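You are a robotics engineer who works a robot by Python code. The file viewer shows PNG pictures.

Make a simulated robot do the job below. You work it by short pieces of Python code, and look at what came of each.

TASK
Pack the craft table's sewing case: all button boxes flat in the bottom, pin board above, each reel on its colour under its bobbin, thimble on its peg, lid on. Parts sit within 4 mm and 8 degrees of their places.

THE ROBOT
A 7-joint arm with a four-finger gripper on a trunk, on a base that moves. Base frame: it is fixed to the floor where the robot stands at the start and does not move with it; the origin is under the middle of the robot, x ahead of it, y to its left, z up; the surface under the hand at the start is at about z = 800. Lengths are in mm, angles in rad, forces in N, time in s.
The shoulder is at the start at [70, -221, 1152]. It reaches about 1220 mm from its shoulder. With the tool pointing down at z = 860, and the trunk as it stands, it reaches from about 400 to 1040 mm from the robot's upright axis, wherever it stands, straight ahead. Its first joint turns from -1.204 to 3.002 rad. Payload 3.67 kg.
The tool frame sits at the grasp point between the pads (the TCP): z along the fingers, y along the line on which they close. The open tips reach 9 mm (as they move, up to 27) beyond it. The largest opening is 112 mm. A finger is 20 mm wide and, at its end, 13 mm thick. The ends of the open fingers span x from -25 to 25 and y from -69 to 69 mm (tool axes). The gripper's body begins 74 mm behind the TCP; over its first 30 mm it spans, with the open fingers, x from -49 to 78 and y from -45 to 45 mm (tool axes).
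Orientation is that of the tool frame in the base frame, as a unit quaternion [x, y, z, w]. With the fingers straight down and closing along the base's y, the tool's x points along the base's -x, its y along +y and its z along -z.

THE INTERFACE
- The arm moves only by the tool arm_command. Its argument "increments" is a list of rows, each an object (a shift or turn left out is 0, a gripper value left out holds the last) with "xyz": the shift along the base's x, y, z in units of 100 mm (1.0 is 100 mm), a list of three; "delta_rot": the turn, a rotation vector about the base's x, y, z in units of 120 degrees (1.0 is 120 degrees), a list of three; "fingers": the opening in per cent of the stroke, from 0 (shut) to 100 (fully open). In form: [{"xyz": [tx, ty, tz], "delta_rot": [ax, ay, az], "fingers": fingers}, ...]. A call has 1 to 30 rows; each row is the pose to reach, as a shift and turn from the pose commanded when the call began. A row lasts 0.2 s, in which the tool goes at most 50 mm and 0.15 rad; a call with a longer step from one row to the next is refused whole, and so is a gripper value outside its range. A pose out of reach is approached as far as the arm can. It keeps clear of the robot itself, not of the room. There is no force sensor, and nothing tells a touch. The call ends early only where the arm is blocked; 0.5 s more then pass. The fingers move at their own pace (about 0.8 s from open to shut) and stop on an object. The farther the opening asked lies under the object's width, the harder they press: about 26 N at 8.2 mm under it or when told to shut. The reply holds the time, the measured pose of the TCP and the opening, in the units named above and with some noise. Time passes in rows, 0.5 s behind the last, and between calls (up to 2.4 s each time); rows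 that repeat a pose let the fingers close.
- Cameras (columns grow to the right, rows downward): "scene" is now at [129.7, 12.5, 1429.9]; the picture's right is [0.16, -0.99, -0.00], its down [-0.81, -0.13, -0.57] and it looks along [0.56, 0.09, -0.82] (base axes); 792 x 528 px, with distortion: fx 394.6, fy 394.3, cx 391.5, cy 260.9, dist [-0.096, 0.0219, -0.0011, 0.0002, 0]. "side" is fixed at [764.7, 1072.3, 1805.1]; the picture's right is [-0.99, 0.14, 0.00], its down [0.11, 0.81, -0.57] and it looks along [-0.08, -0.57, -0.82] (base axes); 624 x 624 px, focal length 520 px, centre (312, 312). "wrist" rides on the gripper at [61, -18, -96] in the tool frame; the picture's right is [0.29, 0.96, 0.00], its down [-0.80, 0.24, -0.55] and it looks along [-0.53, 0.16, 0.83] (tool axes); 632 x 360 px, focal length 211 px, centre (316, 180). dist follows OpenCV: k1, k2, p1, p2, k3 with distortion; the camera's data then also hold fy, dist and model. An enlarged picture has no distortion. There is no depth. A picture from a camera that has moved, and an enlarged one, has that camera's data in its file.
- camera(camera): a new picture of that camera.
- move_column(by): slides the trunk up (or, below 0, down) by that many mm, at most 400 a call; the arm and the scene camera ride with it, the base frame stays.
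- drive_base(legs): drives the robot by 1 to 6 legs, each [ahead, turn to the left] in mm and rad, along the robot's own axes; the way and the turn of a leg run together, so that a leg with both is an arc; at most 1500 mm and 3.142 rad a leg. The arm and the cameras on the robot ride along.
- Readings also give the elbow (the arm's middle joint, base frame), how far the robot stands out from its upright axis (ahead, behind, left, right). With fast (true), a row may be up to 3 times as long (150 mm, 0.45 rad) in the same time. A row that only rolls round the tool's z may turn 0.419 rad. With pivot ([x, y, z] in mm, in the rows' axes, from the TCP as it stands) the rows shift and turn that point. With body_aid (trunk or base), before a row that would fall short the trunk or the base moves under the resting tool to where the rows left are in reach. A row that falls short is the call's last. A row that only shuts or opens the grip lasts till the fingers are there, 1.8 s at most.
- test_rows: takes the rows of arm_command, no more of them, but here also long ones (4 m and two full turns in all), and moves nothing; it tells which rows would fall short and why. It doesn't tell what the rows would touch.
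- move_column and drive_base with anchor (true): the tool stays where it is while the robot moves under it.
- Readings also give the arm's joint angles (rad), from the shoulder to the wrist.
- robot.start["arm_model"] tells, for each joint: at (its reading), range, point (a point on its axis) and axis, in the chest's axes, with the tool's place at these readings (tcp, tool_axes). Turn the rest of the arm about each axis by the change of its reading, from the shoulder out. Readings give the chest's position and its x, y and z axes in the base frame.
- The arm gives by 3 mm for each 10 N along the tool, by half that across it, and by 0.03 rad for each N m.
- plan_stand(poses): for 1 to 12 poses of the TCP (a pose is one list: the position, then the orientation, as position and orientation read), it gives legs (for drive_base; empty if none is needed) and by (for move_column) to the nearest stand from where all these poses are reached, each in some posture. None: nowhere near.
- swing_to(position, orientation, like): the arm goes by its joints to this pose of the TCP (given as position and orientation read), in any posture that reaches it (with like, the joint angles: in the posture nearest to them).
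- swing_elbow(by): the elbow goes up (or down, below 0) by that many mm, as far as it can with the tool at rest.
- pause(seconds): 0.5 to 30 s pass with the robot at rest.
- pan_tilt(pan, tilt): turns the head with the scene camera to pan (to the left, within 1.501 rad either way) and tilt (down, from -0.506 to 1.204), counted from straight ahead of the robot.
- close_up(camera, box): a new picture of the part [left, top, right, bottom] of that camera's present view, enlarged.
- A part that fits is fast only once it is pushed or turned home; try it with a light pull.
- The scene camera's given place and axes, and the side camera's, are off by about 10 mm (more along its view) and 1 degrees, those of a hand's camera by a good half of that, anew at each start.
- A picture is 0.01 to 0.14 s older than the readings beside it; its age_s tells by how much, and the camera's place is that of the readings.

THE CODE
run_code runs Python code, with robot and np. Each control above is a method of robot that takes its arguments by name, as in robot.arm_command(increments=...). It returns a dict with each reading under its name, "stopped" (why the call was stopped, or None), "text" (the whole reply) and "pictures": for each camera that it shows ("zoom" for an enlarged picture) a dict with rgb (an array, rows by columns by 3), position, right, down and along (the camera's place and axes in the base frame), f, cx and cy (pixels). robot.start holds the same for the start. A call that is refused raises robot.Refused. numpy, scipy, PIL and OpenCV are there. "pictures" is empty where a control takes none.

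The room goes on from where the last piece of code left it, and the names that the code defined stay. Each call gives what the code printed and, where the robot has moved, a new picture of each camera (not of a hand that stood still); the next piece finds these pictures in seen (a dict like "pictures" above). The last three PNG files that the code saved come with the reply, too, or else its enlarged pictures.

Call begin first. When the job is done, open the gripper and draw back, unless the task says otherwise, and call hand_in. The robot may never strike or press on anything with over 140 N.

Request:
begin()

```text
The code runs in /workdir/runs/start0.
clock: 0.0
position: [645.8, -143.2, 1121.2]
orientation: [0.0, 1.0, 0.0, 0.0]
finger_gap: 111.8
joint angles: [2.801, 0.086, 0.227, 1.977, -0.204, -0.859, 0.321]
elbow: [278.5, -257.0, 1628.1]
trunk travel left (down, up): [-600.0, 240.0]
robot x, y, heading: [1.1, -0.2, 0.0]
stands out: [712.0, 280.0, 300.0, 327.0]
chest position: [0.9, -0.5, 1152.7]
chest axes: [[1.0, 0.0, -0.0001], [0.0, 1.0, 0.0003], [0.0001, -0.0003, 1.0]]
head pan, tilt: [0.161, 0.963]
at 0 s; pictures: scene, wrist, side
```

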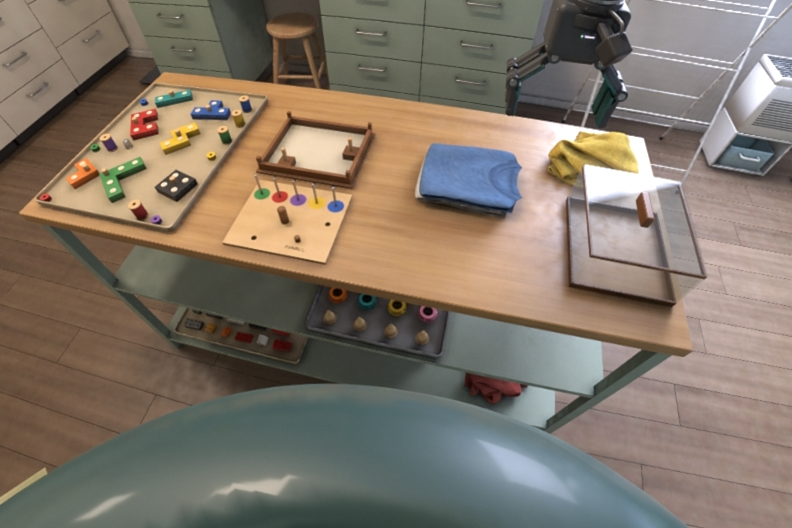

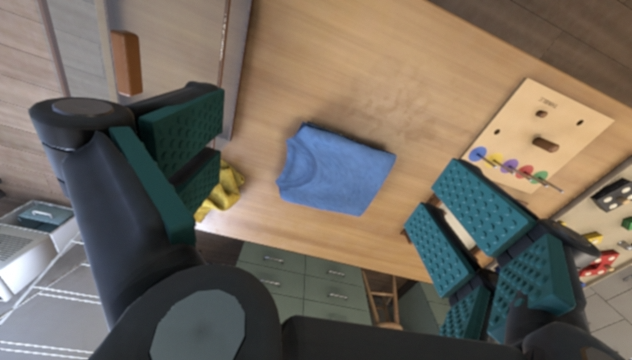

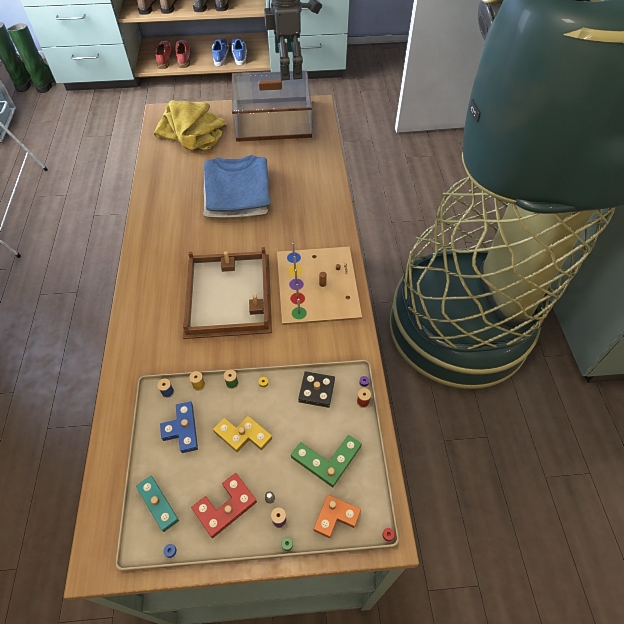

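```python
from PIL import Image
import cv2, json
print({k:(v if k not in('pictures','text') else None) for k,v in robot.start.items()})
def sv(p,name,scale=1):
    im=Image.fromarray(p['rgb'] if isinstance(p,dict) else p)
    if scale!=1: im=im.resize((int(im.width*scale),int(im.height*scale)),Image.LANCZOS)
    im.save(name)
def cu(cam,box,name=None):
    r=robot.close_up(camera=cam,box=box)
    p=r['pictures']['zoom']
    if name: sv(p,name)
    return p
z1=cu('side',[110,350,410,580],'a.png')
z2=cu('side',[170,225,380,350],'b.png')
z3=cu('scene',[210,100,390,275],'c.png')
print({k:v for k,v in z1.items() if k!='rgb'}, z1['rgb'].shape)
```

```text
{'stopped': None, 'text': None, 'clock': 0.0, 'position': [645.8, -143.2, 1121.2], 'orientation': [0.0, 1.0, 0.0, 0.0], 'finger_gap': 111.8, 'joint angles': [2.801, 0.086, 0.227, 1.977, -0.204, -0.859, 0.321], 'elbow': [278.5, -257.0, 1628.1], 'trunk travel left (down, up)': [-600.0, 240.0], 'robot x, y, heading': [1.1, -0.2, 0.0], 'stands out': [712.0, 280.0, 300.0, 327.0], 'chest position': [0.9, -0.5, 1152.7], 'chest axes': [[1.0, 0.0, -0.0001], [0.0, 1.0, 0.0003], [0.0001, -0.0003, 1.0]], 'head pan, tilt': [0.161, 0.963], 'pictures': None, 'arm_model': {'at': [2.80108, 0.08535, 0.22654, 1.97728, -0.20385, -0.85818, 0.32114], 'range': [[-1.15192, 2.96706], [-0.40143, 2.56563], [-2.56563, 2.56563], [0.03491, 2.51327], [-2.86234, 2.86234], [-2.00713, 2.00713], [-3.00197, 3.00197]], 'point': [[69.8, -135.9, 0.1], [69.8, -221.2, 0.2], [121.7, -234.4, 146.7], [276.6, -257.1, 477.3], [411.4, -220.1, 404.0], [645.8, -142.0, 190.7], [645.8, -142.1, 135.7]], 'axis': [[0.0, -1.0, 0.0003], [0.9426, -0.0001, -0.3338], [0.3326, -0.0849, 0.9392], [-0.184, 0.971, 0.1529], [0.7181, 0.239, -0.6537], [0.316, -0.9488, 0.0002], [0.0002, -0.0002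, -1.0]], 'slides': [False, False, False, False, False, False, False], 'tcp': [645.9, -142.1, -30.8], 'tool_axes': [[-1.0, -0.0003, -0.0002], [-0.0003, 1.0, -0.0002], [0.0002, -0.0002, -1.0]]}}
{'position': array([ 764.7, 1072.3, 1805.1]), 'right': array([-0.9903,  0.1388,  0.    ]), 'down': array([ 0.1138,  0.8124, -0.5719]), 'along': array([-0.0794, -0.5663, -0.8203]), 'f': 1081.6, 'cx': 420.2, 'cy': -6.2, 'age_s': 0.044} (624, 624, 3)
at 0 s; pictures: a.png, b.png, c.png
```

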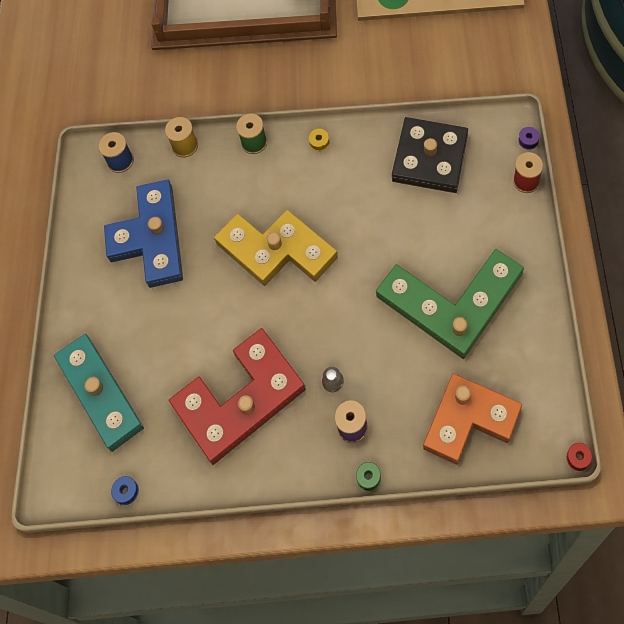

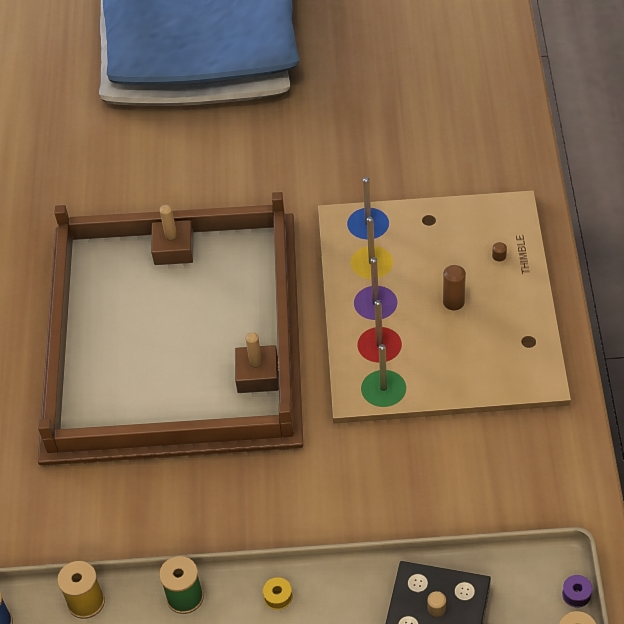

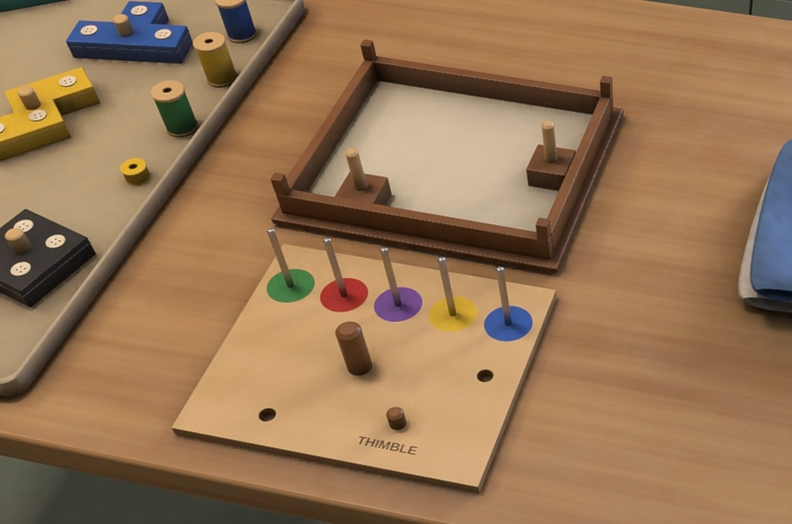

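```python
def ray(p,u,v):
    if 'dist' in p and p.get('dist') is not None:
        K=np.array([[p['f'],0,p['cx']],[0,p.get('fy',p['f']),p['cy']],[0,0,1.]])
        x,y=cv2.undistortPointsIter(np.array([[[u,v]]],float),K,np.array(p['dist'],float),None,None,(3,100,1e-9))[0,0]
    else:
        x=(u-p['cx'])/p['f']; y=(v-p['cy'])/p['f']
    d=np.array(p['right'])*x+np.array(p['down'])*y+np.array(p['along'])
    return np.array(p['position'],float),d/np.linalg.norm(d)
def hit(p,u,v,z):
    o,d=ray(p,u,v); return o+d*(z-o[2])/d[2]
np.set_printoptions(precision=1,suppress=True,linewidth=150)
S0=robot.start['pictures']
for k in S0: print(k,{a:b for a,b in S0[k].items() if a!='rgb'})
for n,uv in dict(t1=(146,104),t2=(331,95),t3=(419,567),t4=(65,598),tray1=(139,377),tray2=(369,361),tray3=(398,545),tray4=(117,568),case1=(183,337),case2=(271,333),case3=(269,253),b1=(277,248),b2=(349,246),b3=(362,318),b4=(282,323),l1=(236,139),l2=(312,135)).items():
    print(n,hit(S0['side'],*uv,800))
for n,uv in dict(t1=(20,212),t2=(691,350),t3=(645,138),t4=(162,72),b3=(224,243),b2=(326,262),l1=(569,285),l2=(675,304)).items():
    print(n,hit(S0['scene'],*uv,800))
z4=cu('scene',[540,140,730,320],'a.png')
z5=cu('side',[215,55,335,155],'b.png')
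z6=cu('scene',[20,70,280,240],'c.png')
```

```text
scene {'position': array([ 129.7,   12.5, 1429.9]), 'right': array([ 0.2, -1. , -0. ]), 'down': array([-0.8, -0.1, -0.6]), 'along': array([ 0.6,  0.1, -0.8]), 'f': 394.6, 'cx': 391.5, 'cy': 260.9, 'fy': 394.3, 'dist': array([-0.1,  0. , -0. ,  0. ,  0. ]), 'model': 'radial', 'age_s': 0.032}
wrist {'position': array([ 586.3, -161. , 1216. ]), 'right': array([-0.3,  1. ,  0. ]), 'down': array([0.8, 0.2, 0.6]), 'along': array([ 0.5,  0.2, -0.8]), 'f': 211.3, 'cx': 316.0, 'cy': 180.0, 'age_s': 0.022}
side {'position': array([ 764.7, 1072.3, 1805.1]), 'right': array([-1. ,  0.1,  0. ]), 'down': array([ 0.1,  0.8, -0.6]), 'along': array([-0.1, -0.6, -0.8]), 'f': 520.0, 'cx': 312.0, 'cy': 312.0, 'age_s': 0.044}
t1 [1089.6 -517.3  800. ]
t2 [ 482.9 -483.4  800. ]
t3 [557.1 945.1 800. ]
t4 [1166.4  908.1  800. ]
tray1 [1062.6  496.5  800. ]
tray2 [560.9 526.7 800. ]
tray3 [585.3 904.9 800. ]
tray4 [1082.1  873.1  800. ]
case1 [968.3 406.4 800. ]
case2 [768.6 423.5 800. ]
case3 [750.8 180.9 800. ]
b1 [728.8 166.8 800. ]
b2 [543.8 185.7 800. ]
b3 [554.  411.6 800. ]
b4 [740.7 399.6 800. ]
l1 [ 808.5 -294.7  800. ]
l2 [ 574.9 -281.7  800. ]
t1 [559.9 955.9 800. ]
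t2 [ 455.7 -470.4  800. ]
t3 [1056.1 -513.9  800. ]
t4 [1162.  912.  800.]
b3 [551.1 427.4 800. ]
b2 [538.8 207.7 800. ]
l1 [ 559.9 -259.5  800. ]
l2 [ 548.2 -462.7  800. ]
at 0 s; pictures: a.png, b.png, c.png
```

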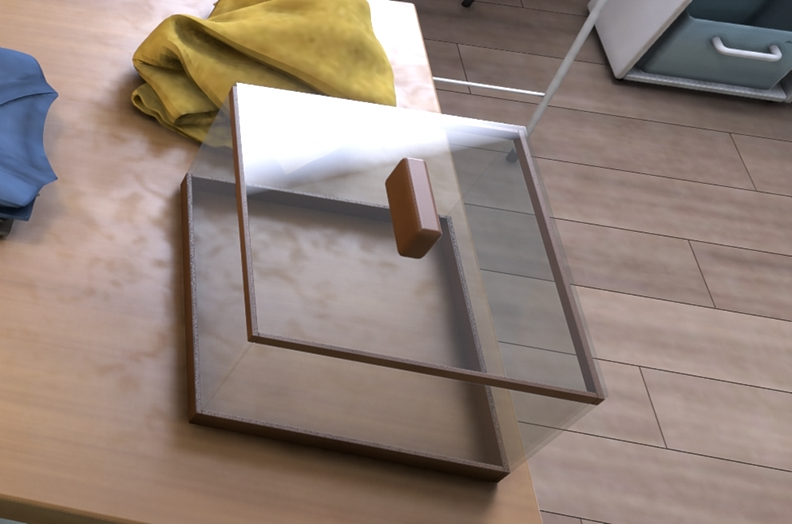

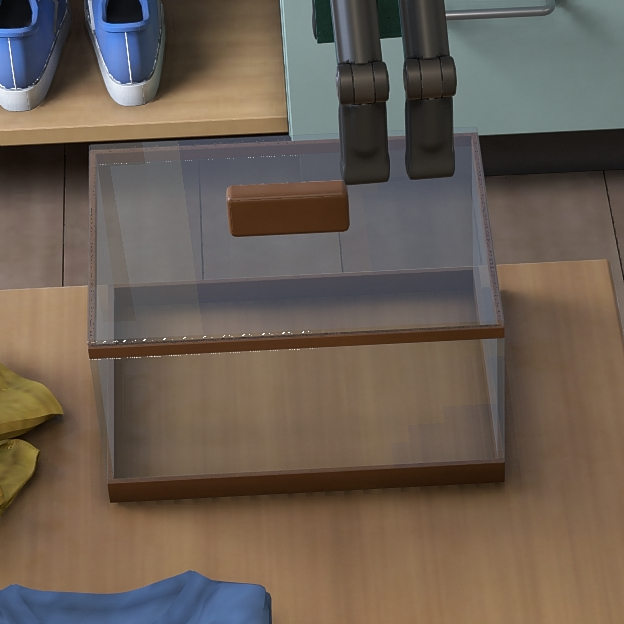

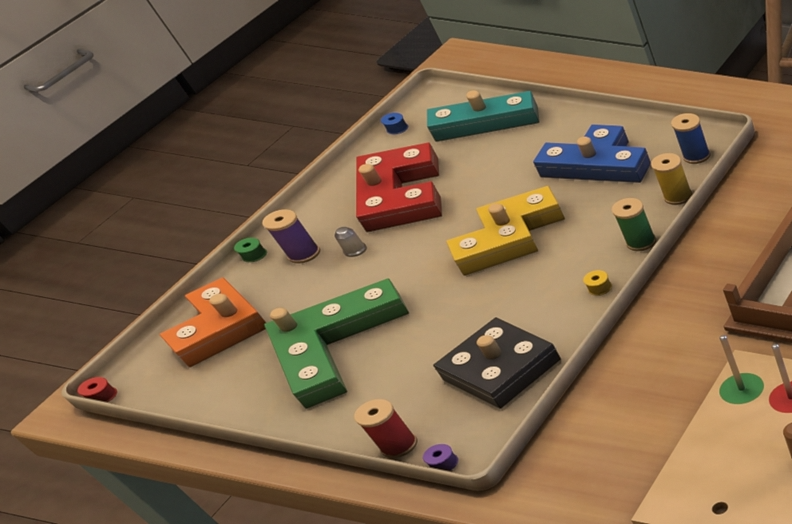

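```python
for uv in [(585,378),(624,372),(555,320),(397,132),(465,128),(465,388),(390,310),(624,624),(624,450)]:
    print(uv,hit(S0['side'],*uv,0))
r=robot.pan_tilt(pan=1.4,tilt=0.9); sv(r['pictures']['scene'],'a.png') if r['pictures'] else sv(robot.camera(camera='scene')['pictures']['scene'],'a.png')
print(r['text'])
Q=[0,1,0,0]
poses=[[1040,560,830]+Q,[1020,860,830]+Q,[600,890,830]+Q,[590,540,830]+Q,[860,300,830]+Q,[640,290,830]+Q,[680,-370,950]+Q]
print(robot.plan_stand(poses=poses)['text'])
print(robot.plan_stand(poses=poses[:-1])['text'])
```

```text
(585, 378) [-417.7  283.2    0. ]
(624, 372) [-580.4  279.5    0. ]
(555, 320) [-411.9    7.8    0. ]
(397, 132) [  -49.4 -1320.1    -0. ]
(465, 128) [ -436.  -1302.4     0. ]
(465, 388) [ 57.5 260.1   0. ]
(390, 310) [ 260.8 -138.2    0. ]
(624, 624) [-174.4 1079.2    0. ]
(624, 450) [-430.   575.7   -0. ]
clock: 1.8
position: [645.8, -143.2, 1121.2]
orientation: [0.0, 1.0, 0.0, 0.0]
finger_gap: 111.8
joint angles: [2.801, 0.086, 0.227, 1.977, -0.204, -0.859, 0.321]
elbow: [278.5, -257.0, 1628.1]
trunk travel left (down, up): [-600.0, 240.0]
robot x, y, heading: [1.1, -0.2, 0.0]
stands out: [712.0, 280.0, 300.0, 327.0]
chest position: [0.9, -0.5, 1152.7]
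chest axes: [[1.0, 0.0, -0.0001], [0.0, 1.0, 0.0003], [0.0001, -0.0003, 1.0]]
head pan, tilt: [1.398, 0.899]
legs: [[0.0, 1.293], [546.0, 0.0], [0.0, -1.031]]
by: 0.0
legs: [[0.0, 1.211], [640.8, 0.0], [0.0, -1.211]]
by: 100.0
at 2 s; pictures: scene, wrist, side, a.png
```

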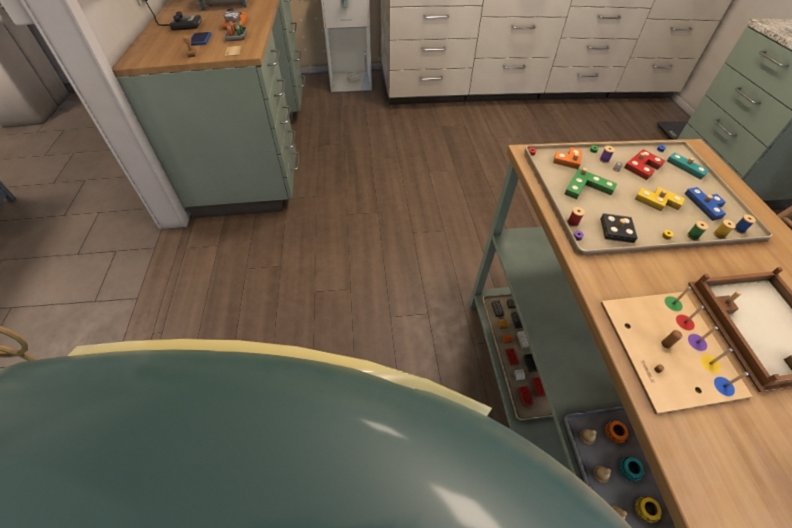

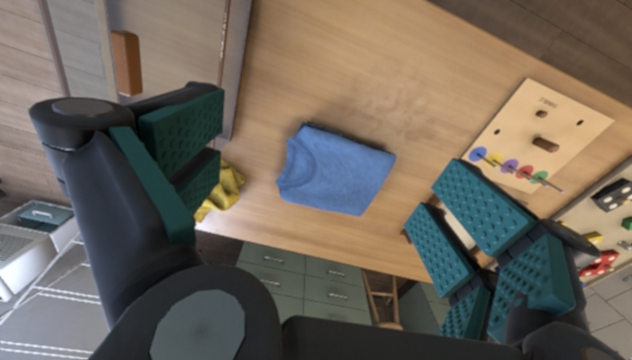

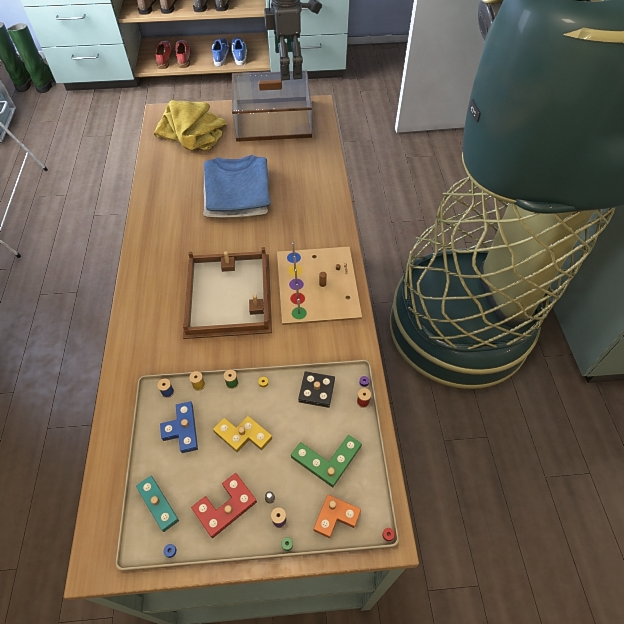

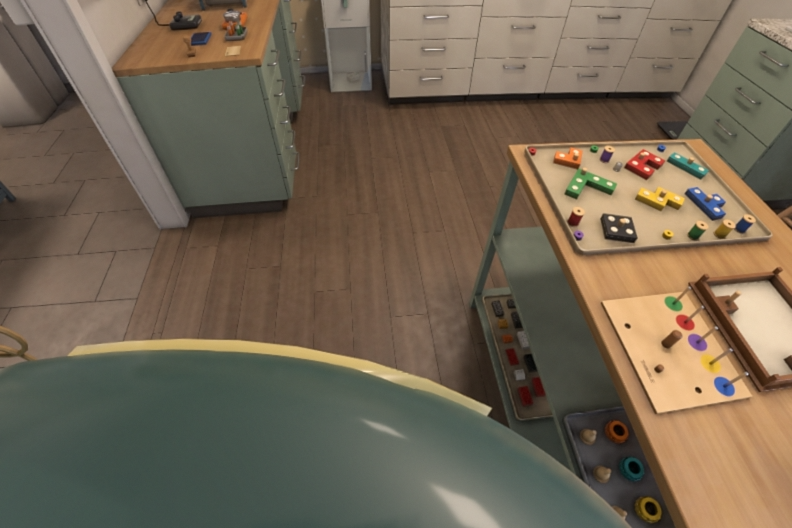

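```python
a=np.arctan2(660,140)
r=robot.drive_base(legs=[[0,a],[float(np.hypot(140,660)),0],[0,-a]])
print(r['text'])
r=robot.pan_tilt(pan=-0.15,tilt=0.85)
```

```text
clock: 12.4
position: [780.2, 532.5, 1120.0]
orientation: [-0.007, 1.0, 0.0, 0.0]
finger_gap: 111.8
joint angles: [2.8, 0.086, 0.227, 1.977, -0.202, -0.857, 0.321]
elbow: [412.0, 410.0, 1629.5]
trunk travel left (down, up): [-600.0, 240.0]
robot x, y, heading: [130.4, 667.3, 0.017]
stands out: [712.0, 280.0, 300.0, 327.0]
chest position: [132.2, 667.8, 1150.8]
chest axes: [[0.9999, 0.0132, -0.0002], [-0.0132, 0.9999, 0.0], [0.0002, 0.0, 1.0]]
head pan, tilt: [1.398, 0.899]
at 14 s; pictures: scene, wrist, side
```

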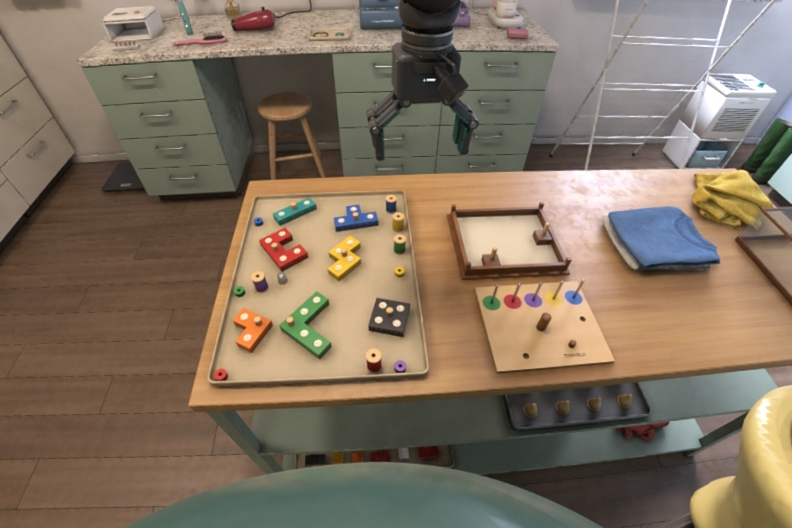

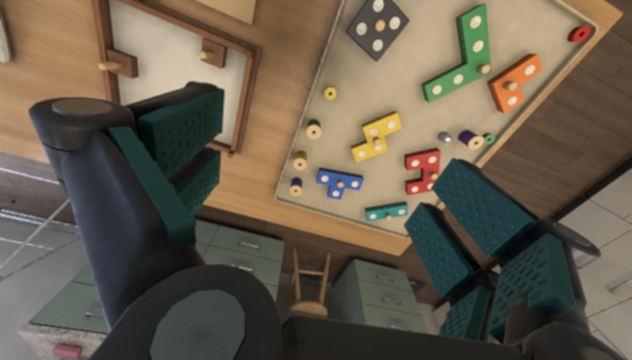

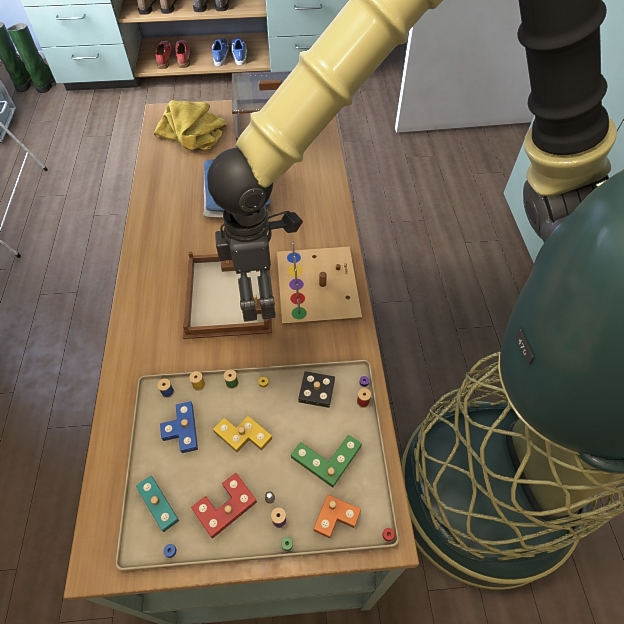

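```python
from scipy.spatial.transform import Rotation as Rot, Slerp
np.set_printoptions(precision=2,suppress=True,linewidth=170)
RD=Rot.from_quat([0,1,0,0])
def Ryaw(deg): return Rot.from_euler('z',deg,degrees=True)*RD
class St: pass
G=St()
def upd(r):
    G.r=r; G.p=np.array(r['position'],float); G.R=Rot.from_quat(r['orientation']); G.gap=r['finger_gap']; return r
def read():
    return upd(robot.pause(seconds=0.5))
rs=[read() for i in range(5)]
for r in rs: print(r['position'],r['orientation'],r['robot x, y, heading'],r['chest position'],r['finger_gap'])
G.cp=np.mean([r['position'] for r in rs],0); G.cR=G.R; G.f=100
def pct(mm): return float(np.clip(mm/112*100,0,100))
def send(wps):
    # wps: list of (p,R,f)
    for i in range(0,len(wps),30):
        ch=wps[i:i+30]
        rows=[dict(xyz=[float(x) for x in (p-G.cp)/100],delta_rot=[float(x) for x in (R*G.cR.inv()).as_rotvec()/np.radians(120)],fingers=float(f)) for p,R,f in ch]
        r=upd(robot.arm_command(increments=rows))
        if r['stopped']:
            print('STOPPED',r['stopped'],r['text']); G.cp=G.p.copy(); G.cR=G.R; G.f=ch[-1][2]; raise RuntimeError('stopped')
        G.cp,G.cR,G.f=ch[-1][0].copy(),ch[-1][1],ch[-1][2]
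    return r
def seg(p0,R0,p1,R1,f,step=35,astep=0.13):
    rv=(R1*R0.inv()).as_rotvec()
    n=int(max(1,np.ceil(np.linalg.norm(p1-p0)/step),np.ceil(np.linalg.norm(rv)/astep)))
    return [(p0+(p1-p0)*k/n,Rot.from_rotvec(rv*k/n)*R0,f) for k in range(1,n+1)]
def go(p=None,R=None,f=None,step=35,astep=0.13,hold=0):
    p=G.cp.copy() if p is None else np.array(p,float); R=G.cR if R is None else R; f=G.f if f is None else f
    w=seg(G.cp,G.cR,p,R,f,step,astep); w+= [w[-1]]*hold
    return send(w)
def grip(f):
    return send([(G.cp.copy(),G.cR,f)])
def proj(p,X):
    X=np.atleast_2d(np.array(X,float))-np.array(p['position'])
    z=X@np.array(p['along']); x=X@np.array(p['right'])/z; y=X@np.array(p['down'])/z
    if p.get('dist') is not None:
        k1,k2,p1,p2,k3=p['dist']; r2=x*x+y*y; g=1+k1*r2+k2*r2**2+k3*r2**3
        x,y=x*g+2*p1*x*y+p2*(r2+2*x*x),y*g+p1*(r2+2*y*y)+2*p2*x*y
    return np.stack([p['f']*x+p['cx'],p.get('fy',p['f'])*y+p['cy']],1)
def cam(c): return robot.camera(camera=c)['pictures'][c]
def look(c,X,half,name=None):
    p=cam(c); u,v=proj(p,X)[0]; H,W=p['rgb'].shape[:2]
    hw=half; hh=half*H/W
    u=np.clip(u,hw,W-hw); v=np.clip(v,hh,H-hh)
    return cu(c,[float(u-hw),float(v-hh),float(u+hw),float(v+hh)],name)
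za=look('scene',G.p+[0,0,30],75,'a.png')
r=grip(0); print(r['text'])
zb=look('scene',G.p+[0,0,30],75,'b.png')
zc=look('side',G.p+[0,0,30],55,'c.png')
```

```text
[780.3, 532.8, 1120.1] [-0.007, 1.0, 0.0, 0.0] [130.4, 667.3, 0.017] [132.1, 667.5, 1150.8] 111.8
[780.3, 532.8, 1120.1] [-0.007, 1.0, 0.0, 0.0] [130.4, 667.3, 0.017] [132.1, 667.5, 1150.8] 111.8
[780.3, 532.8, 1120.1] [-0.007, 1.0, 0.0, 0.0] [130.4, 667.3, 0.017] [132.1, 667.5, 1150.8] 111.8
[780.3, 532.8, 1120.1] [-0.007, 1.0, 0.0, 0.0] [130.4, 667.3, 0.017] [132.1, 667.5, 1150.8] 111.8
[780.3, 532.8, 1120.1] [-0.007, 1.0, 0.0, 0.0] [130.4, 667.3, 0.017] [132.1, 667.5, 1150.8] 111.8
clock: 18.6
position: [780.1, 532.7, 1120.2]
orientation: [-0.007, 1.0, 0.001, 0.0]
finger_gap: 0.0
joint angles: [2.8, 0.086, 0.227, 1.977, -0.202, -0.859, 0.319]
elbow: [413.7, 414.3, 1630.5]
joints allow a turn about the tool's z of: [1.396, -4.014]
trunk travel left (down, up): [-600.0, 240.0]
robot x, y, heading: [130.4, 667.3, 0.017]
stands out: [712.0, 280.0, 300.0, 327.0]
chest position: [132.0, 667.5, 1150.8]
chest axes: [[0.9999, 0.0142, 0.0], [-0.0142, 0.9999, 0.0003], [0.0, -0.0003, 1.0]]
head pan, tilt: [-0.152, 0.848]
at 19 s; pictures: scene, wrist, side, a.png, b.png, c.png
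```

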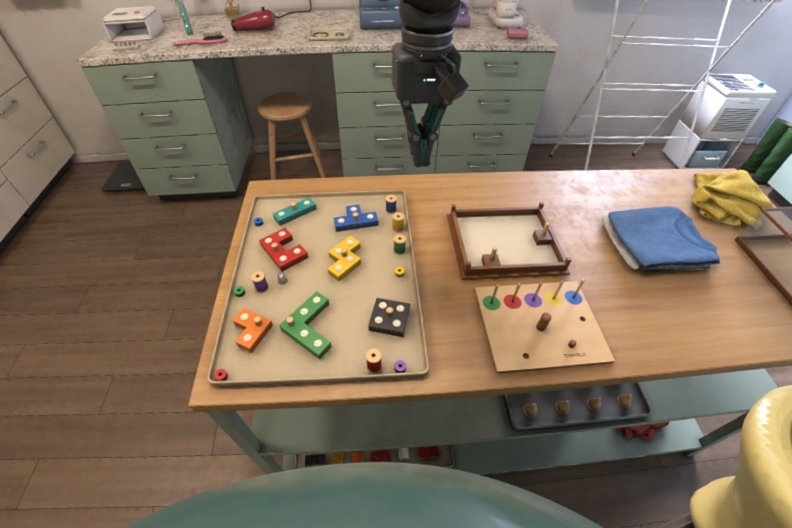

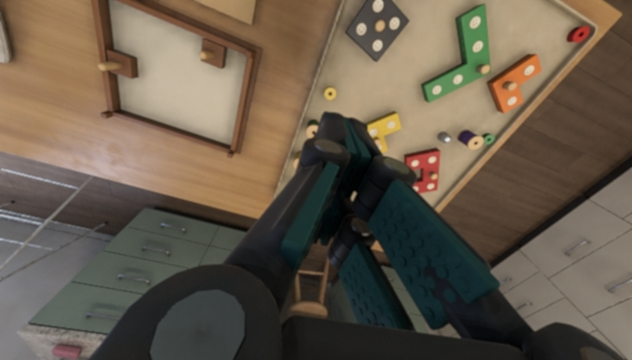

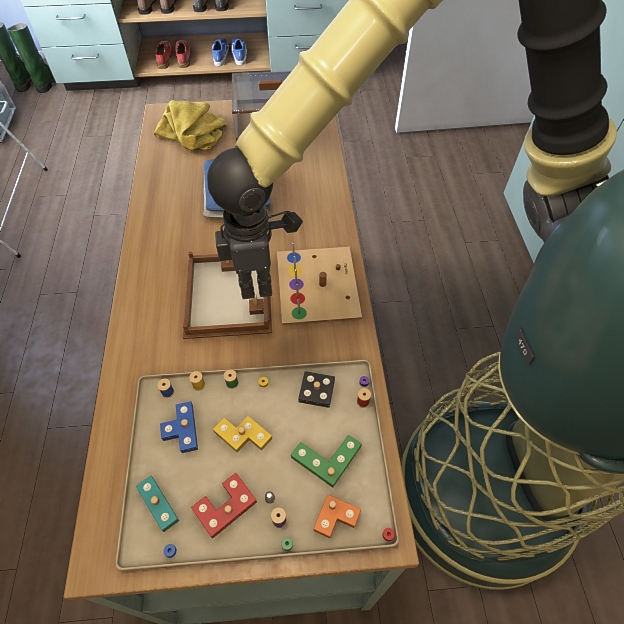

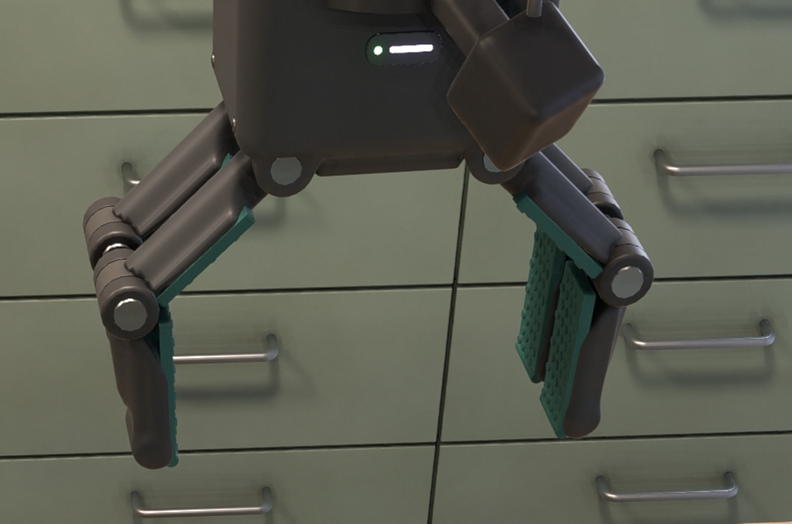

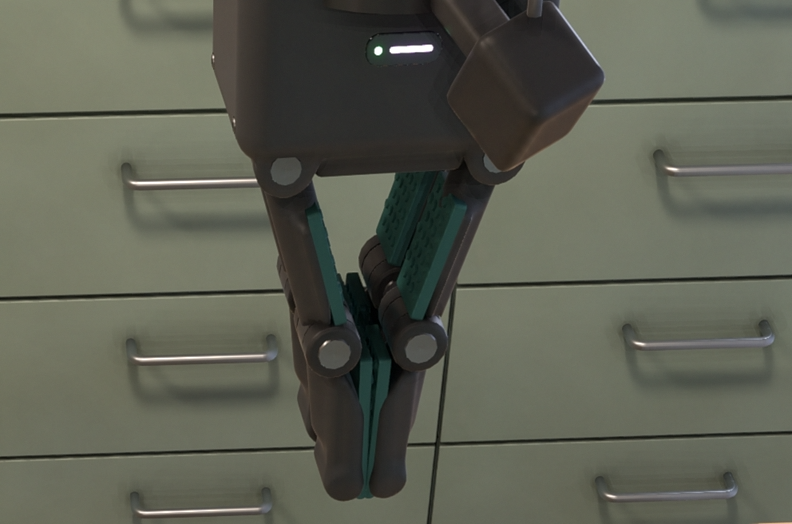

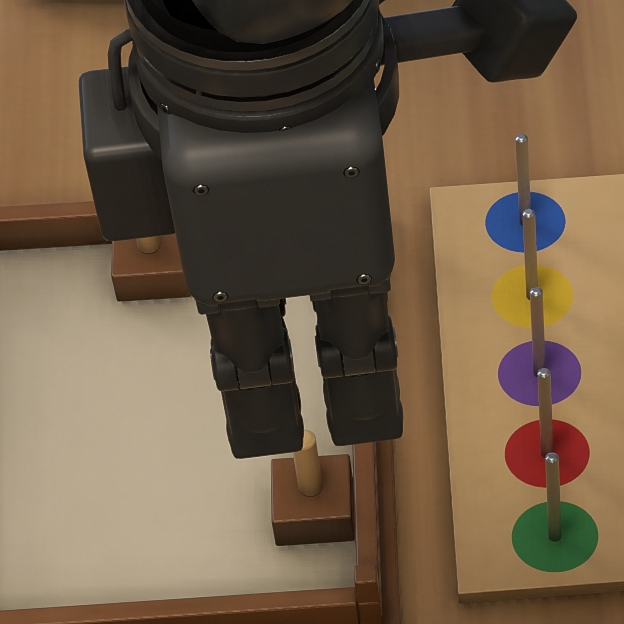

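```python
import time
t=time.time()
z1=cu('scene',[195,180,440,395],'a.png')
print(time.time()-t,z1['rgb'].shape,z1['f'])
z2=cu('scene',[435,190,590,293],'b.png')
z3=cu('scene',[465,270,625,377],'c.png')
np.set_printoptions(precision=4)
print({k:v for k,v in z2.items() if k!='rgb'})
print({k:v for k,v in seen['scene'].items() if k!='rgb'})
print({k:v for k,v in seen['wrist'].items() if k!='rgb'})
w=seen['wrist']; M=G.R.as_matrix()
print(M.T@(w['position']-G.p),M.T@w['right'],M.T@w['down'],M.T@w['along'])
np.set_printoptions(precision=2)
```

```text
2.019178867340088 (524, 792, 3) 929.5
{'position': array([ 269.7,  655.4, 1439.6]), 'right': array([-0.1368, -0.9906, -0.0003]), 'down': array([-0.7434,  0.1029, -0.6609]), 'along': array([ 0.6547, -0.0902, -0.7504]), 'f': 1949.6, 'cx': -215.3, 'cy': 359.7, 'age_s': 0.031}
{'position': array([ 269.7,  655.4, 1439.6]), 'right': array([-0.1368, -0.9906, -0.0003]), 'down': array([-0.7434,  0.1029, -0.6609]), 'along': array([ 0.6547, -0.0902, -0.7504]), 'f': 394.6, 'cx': 391.5, 'cy': 260.9, 'fy': 394.3, 'dist': array([-0.096 ,  0.0219, -0.0011,  0.0002,  0.    ]), 'model': 'radial', 'age_s': 0.031}
{'position': array([ 720. ,  514.7, 1216. ]), 'right': array([-0.3022,  0.9533,  0.0004]), 'down': array([0.7933, 0.2512, 0.5547]), 'along': array([ 0.5286,  0.1679, -0.832 ]), 'f': 211.3, 'cx': 316.0, 'cy': 180.0, 'age_s': 0.022}
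[ 60.3448 -16.9653 -95.835 ] [0.2888 0.9574 0.0015] [-0.7967  0.2412 -0.5542] [-0.5309  0.1588  0.8323]
at 19 s; pictures: a.png, b.png, c.png
```

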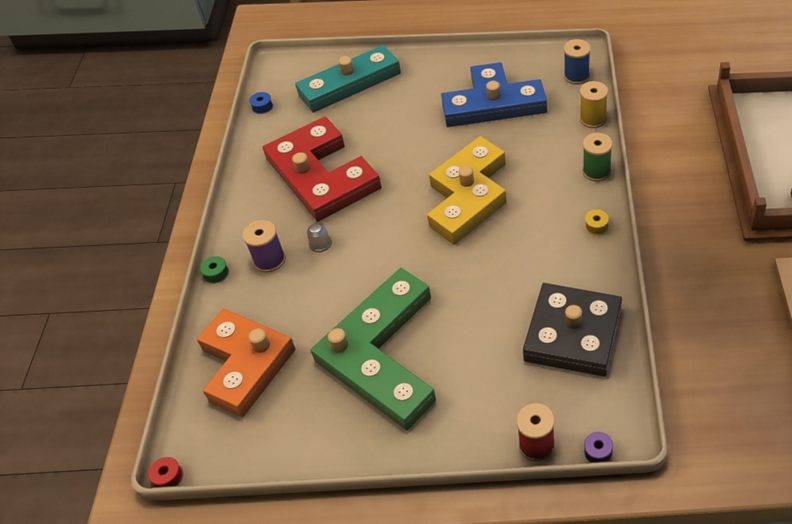

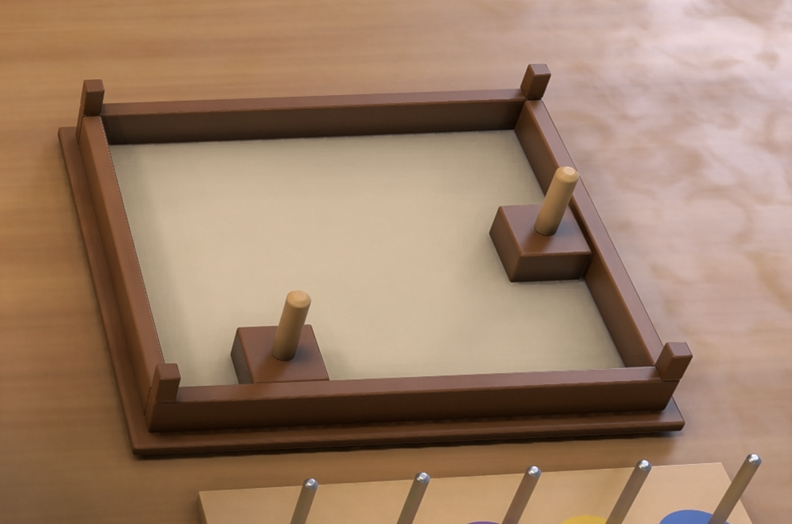

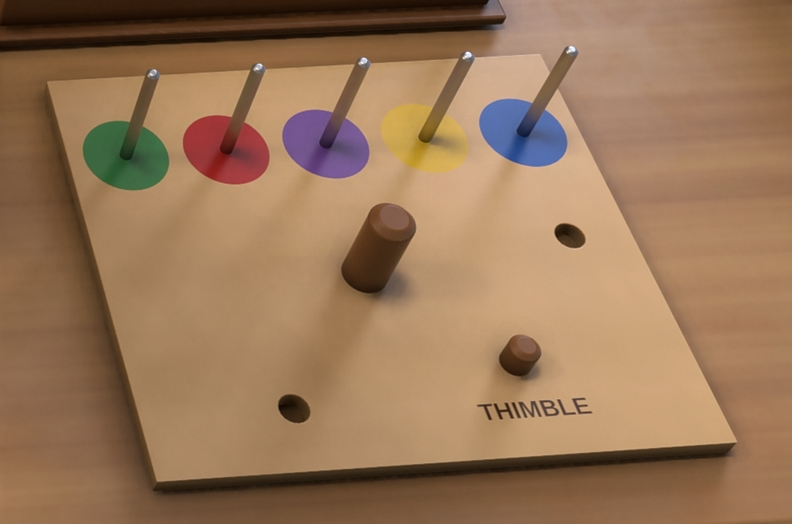

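```python
D=[]
def wshot(box=None,tag=None):
    p=cam('wrist') if box is None else cu('wrist',box)
    p['cam']='wrist'; p['tp']=G.p.copy(); p['tR']=G.R; p['tag']=tag; p['gap']=G.gap
    return p
def tilt(yaw,ax,deg):
    return Ryaw(yaw)*Rot.from_euler(ax,deg,degrees=True)
def calpose(p,R):
    r=go(p,R,hold=2)
    print(np.array(p),G.p-G.cp,np.degrees((G.R*G.cR.inv()).as_rotvec()),r['joint angles'],r['chest position'])
    D.append(wshot()); D.append(wshot([158,0,474,180]))
calpose([800,720,1000],Ryaw(0))
sv(D[-1],'a.png')
calpose([780,700,980],tilt(0,'y',25))
sv(D[-1],'b.png')
calpose([800,720,1000],Ryaw(60))
sv(D[-1],'c.png')
```

```text
[ 800  720 1000] [-0.4  0.   0.9] [ 0.   -0.11 -0.11] [2.585, -0.19, 0.384, 1.857, -0.077, -0.698, 0.499] [132.0, 667.5, 1150.8]
[780 700 980] [-0.3 -0.3  0.5] [-0.14 -0.18 -0.09] [2.407, -0.093, 0.396, 1.705, -0.031, -1.121, 0.435] [131.7, 667.7, 1151.0]
[ 800  720 1000] [ 0.7 -0.1  1.8] [-0.1  -0.06  0.  ] [2.484, 0.007, 0.56, 1.859, -0.501, -0.77, -0.201] [132.4, 666.6, 1152.3]
at 25 s; pictures: scene, wrist, side, a.png, b.png, c.png
```

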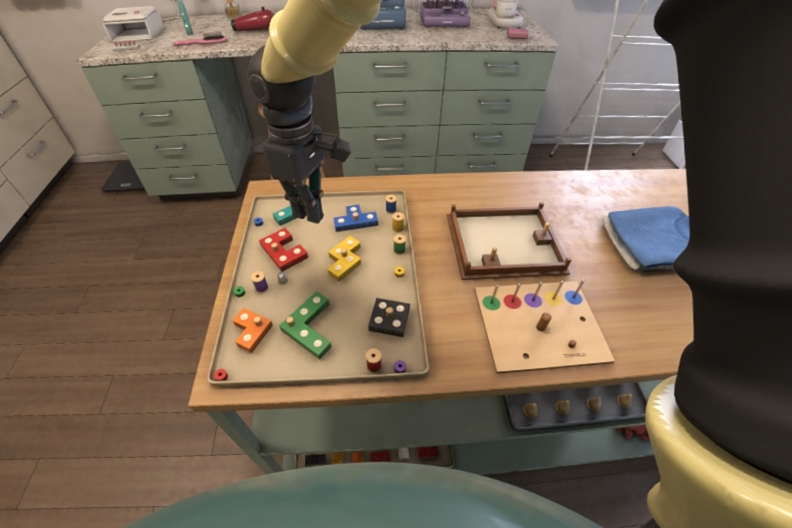

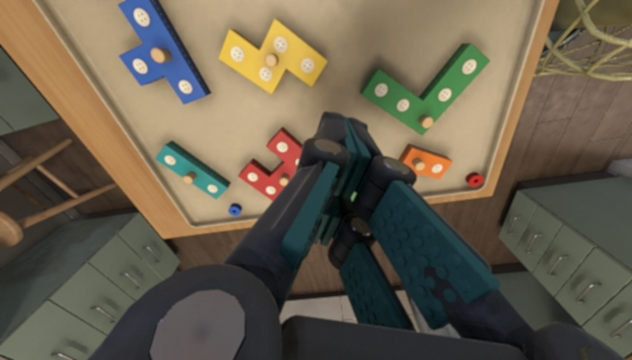

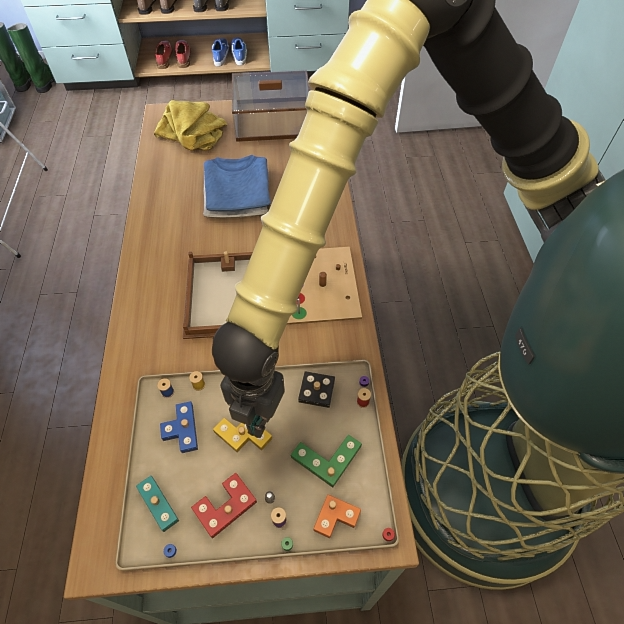

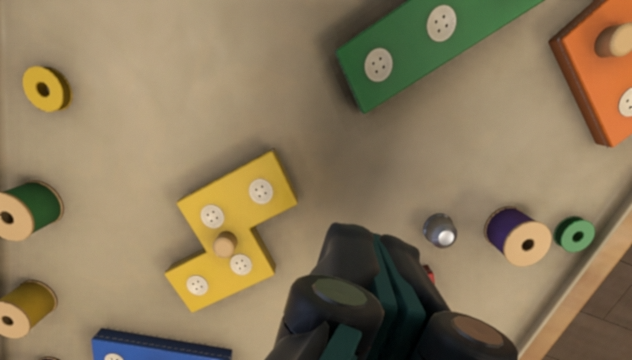

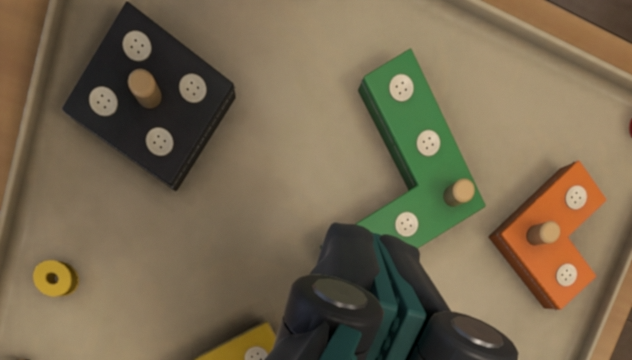

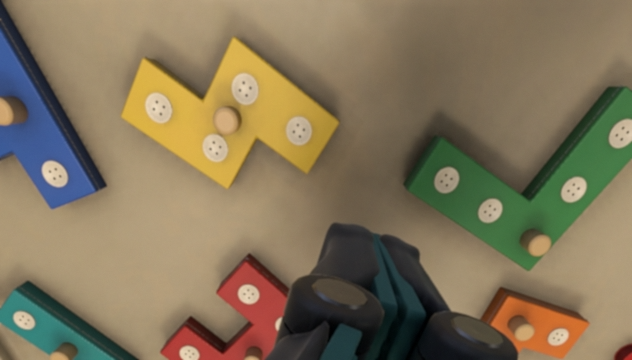

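```python
calpose([800,720,990],tilt(90,'x',20))
calpose([800,700,990],Ryaw(120))
calpose([790,700,990],tilt(170,'y',15))
calpose([850,720,920],Ryaw(170))
calpose([900,680,920],Ryaw(90))
calpose([800,720,990],tilt(60,'x',-20))
calpose([760,740,920],Ryaw(0))
calpose([920,700,920],Ryaw(-10))
calpose([820,680,990],tilt(-10,'y',-15))
calpose([820,700,980],Ryaw(-60))
calpose([820,720,1100],tilt(0,'y',15))
import pickle
```

```text
[800 720 990] [-0.6  1.1  0.6] [0.07 0.21 0.09] [2.615, -0.141, 0.478, 2.035, -0.85, -0.379, -0.328] [132.7, 666.3, 1152.3]
[800 700 990] [0.1 2.  0.2] [-0. -0. -0.] [2.363, 0.188, 0.709, 1.88, -0.812, -0.878, -1.038] [132.5, 666.8, 1151.8]
[790 700 990] [ 0.3  1.6 -0.4] [ 0.04 -0.12 -0.07] [2.409, 0.178, 0.731, 2.025, -1.22, -0.791, -1.517] [132.3, 666.6, 1152.0]
[850 720 920] [0.6 1.6 1.8] [-0.21  0.25 -0.21] [2.14, 0.204, 0.803, 1.738, -1.0, -0.948, -1.833] [131.9, 666.9, 1152.5]
[900 680 920] [ 0.3  1.3 -1.3] [-0.08  0.24  0.24] [2.232, 0.098, 0.562, 1.648, -0.695, -0.826, -0.744] [132.8, 667.0, 1151.4]
[800 720 990] [-1.3  1.1 -1.1] [-0.01  0.16 -0.03] [2.314, 0.155, 0.632, 1.735, -0.314, -0.983, -0.396] [132.6, 666.9, 1151.4]
[760 740 920] [1.  0.2 0.4] [ 0.11 -0.11  0.23] [2.456, -0.143, 0.49, 1.936, -0.38, -0.567, 0.806] [133.8, 666.5, 1152.4]
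[920 700 920] [ 0.9 -1.4  0.2] [-0.   0.  -0.1] [2.281, -0.086, 0.387, 1.571, -0.347, -0.763, 0.768] [132.5, 666.5, 1152.2]
[820 680 990] [ 1.7  1.  -1.4] [ 0.29  0.1  -0.03] [2.616, -0.192, 0.351, 1.97, -0.391, -0.424, 0.927] [132.3, 666.4, 1151.7]
[820 700 980] [1.1 0.9 0.1] [-0.16 -0.04  0.1 ] [2.552, -0.225, 0.305, 1.834, 0.017, -0.681, 1.424] [131.9, 666.7, 1151.1]
[ 820  720 1100] [ 1.7 -0.6  0.7] [-0.01 -0.07 -0.11] [2.48, 0.035, 0.579, 1.618, -0.257, -1.208, 0.641] [131.9, 666.0, 1152.2]
at 48 s; pictures: scene, wrist, side, 068_zoom.png, 071_zoom.png, 074_zoom.png
```

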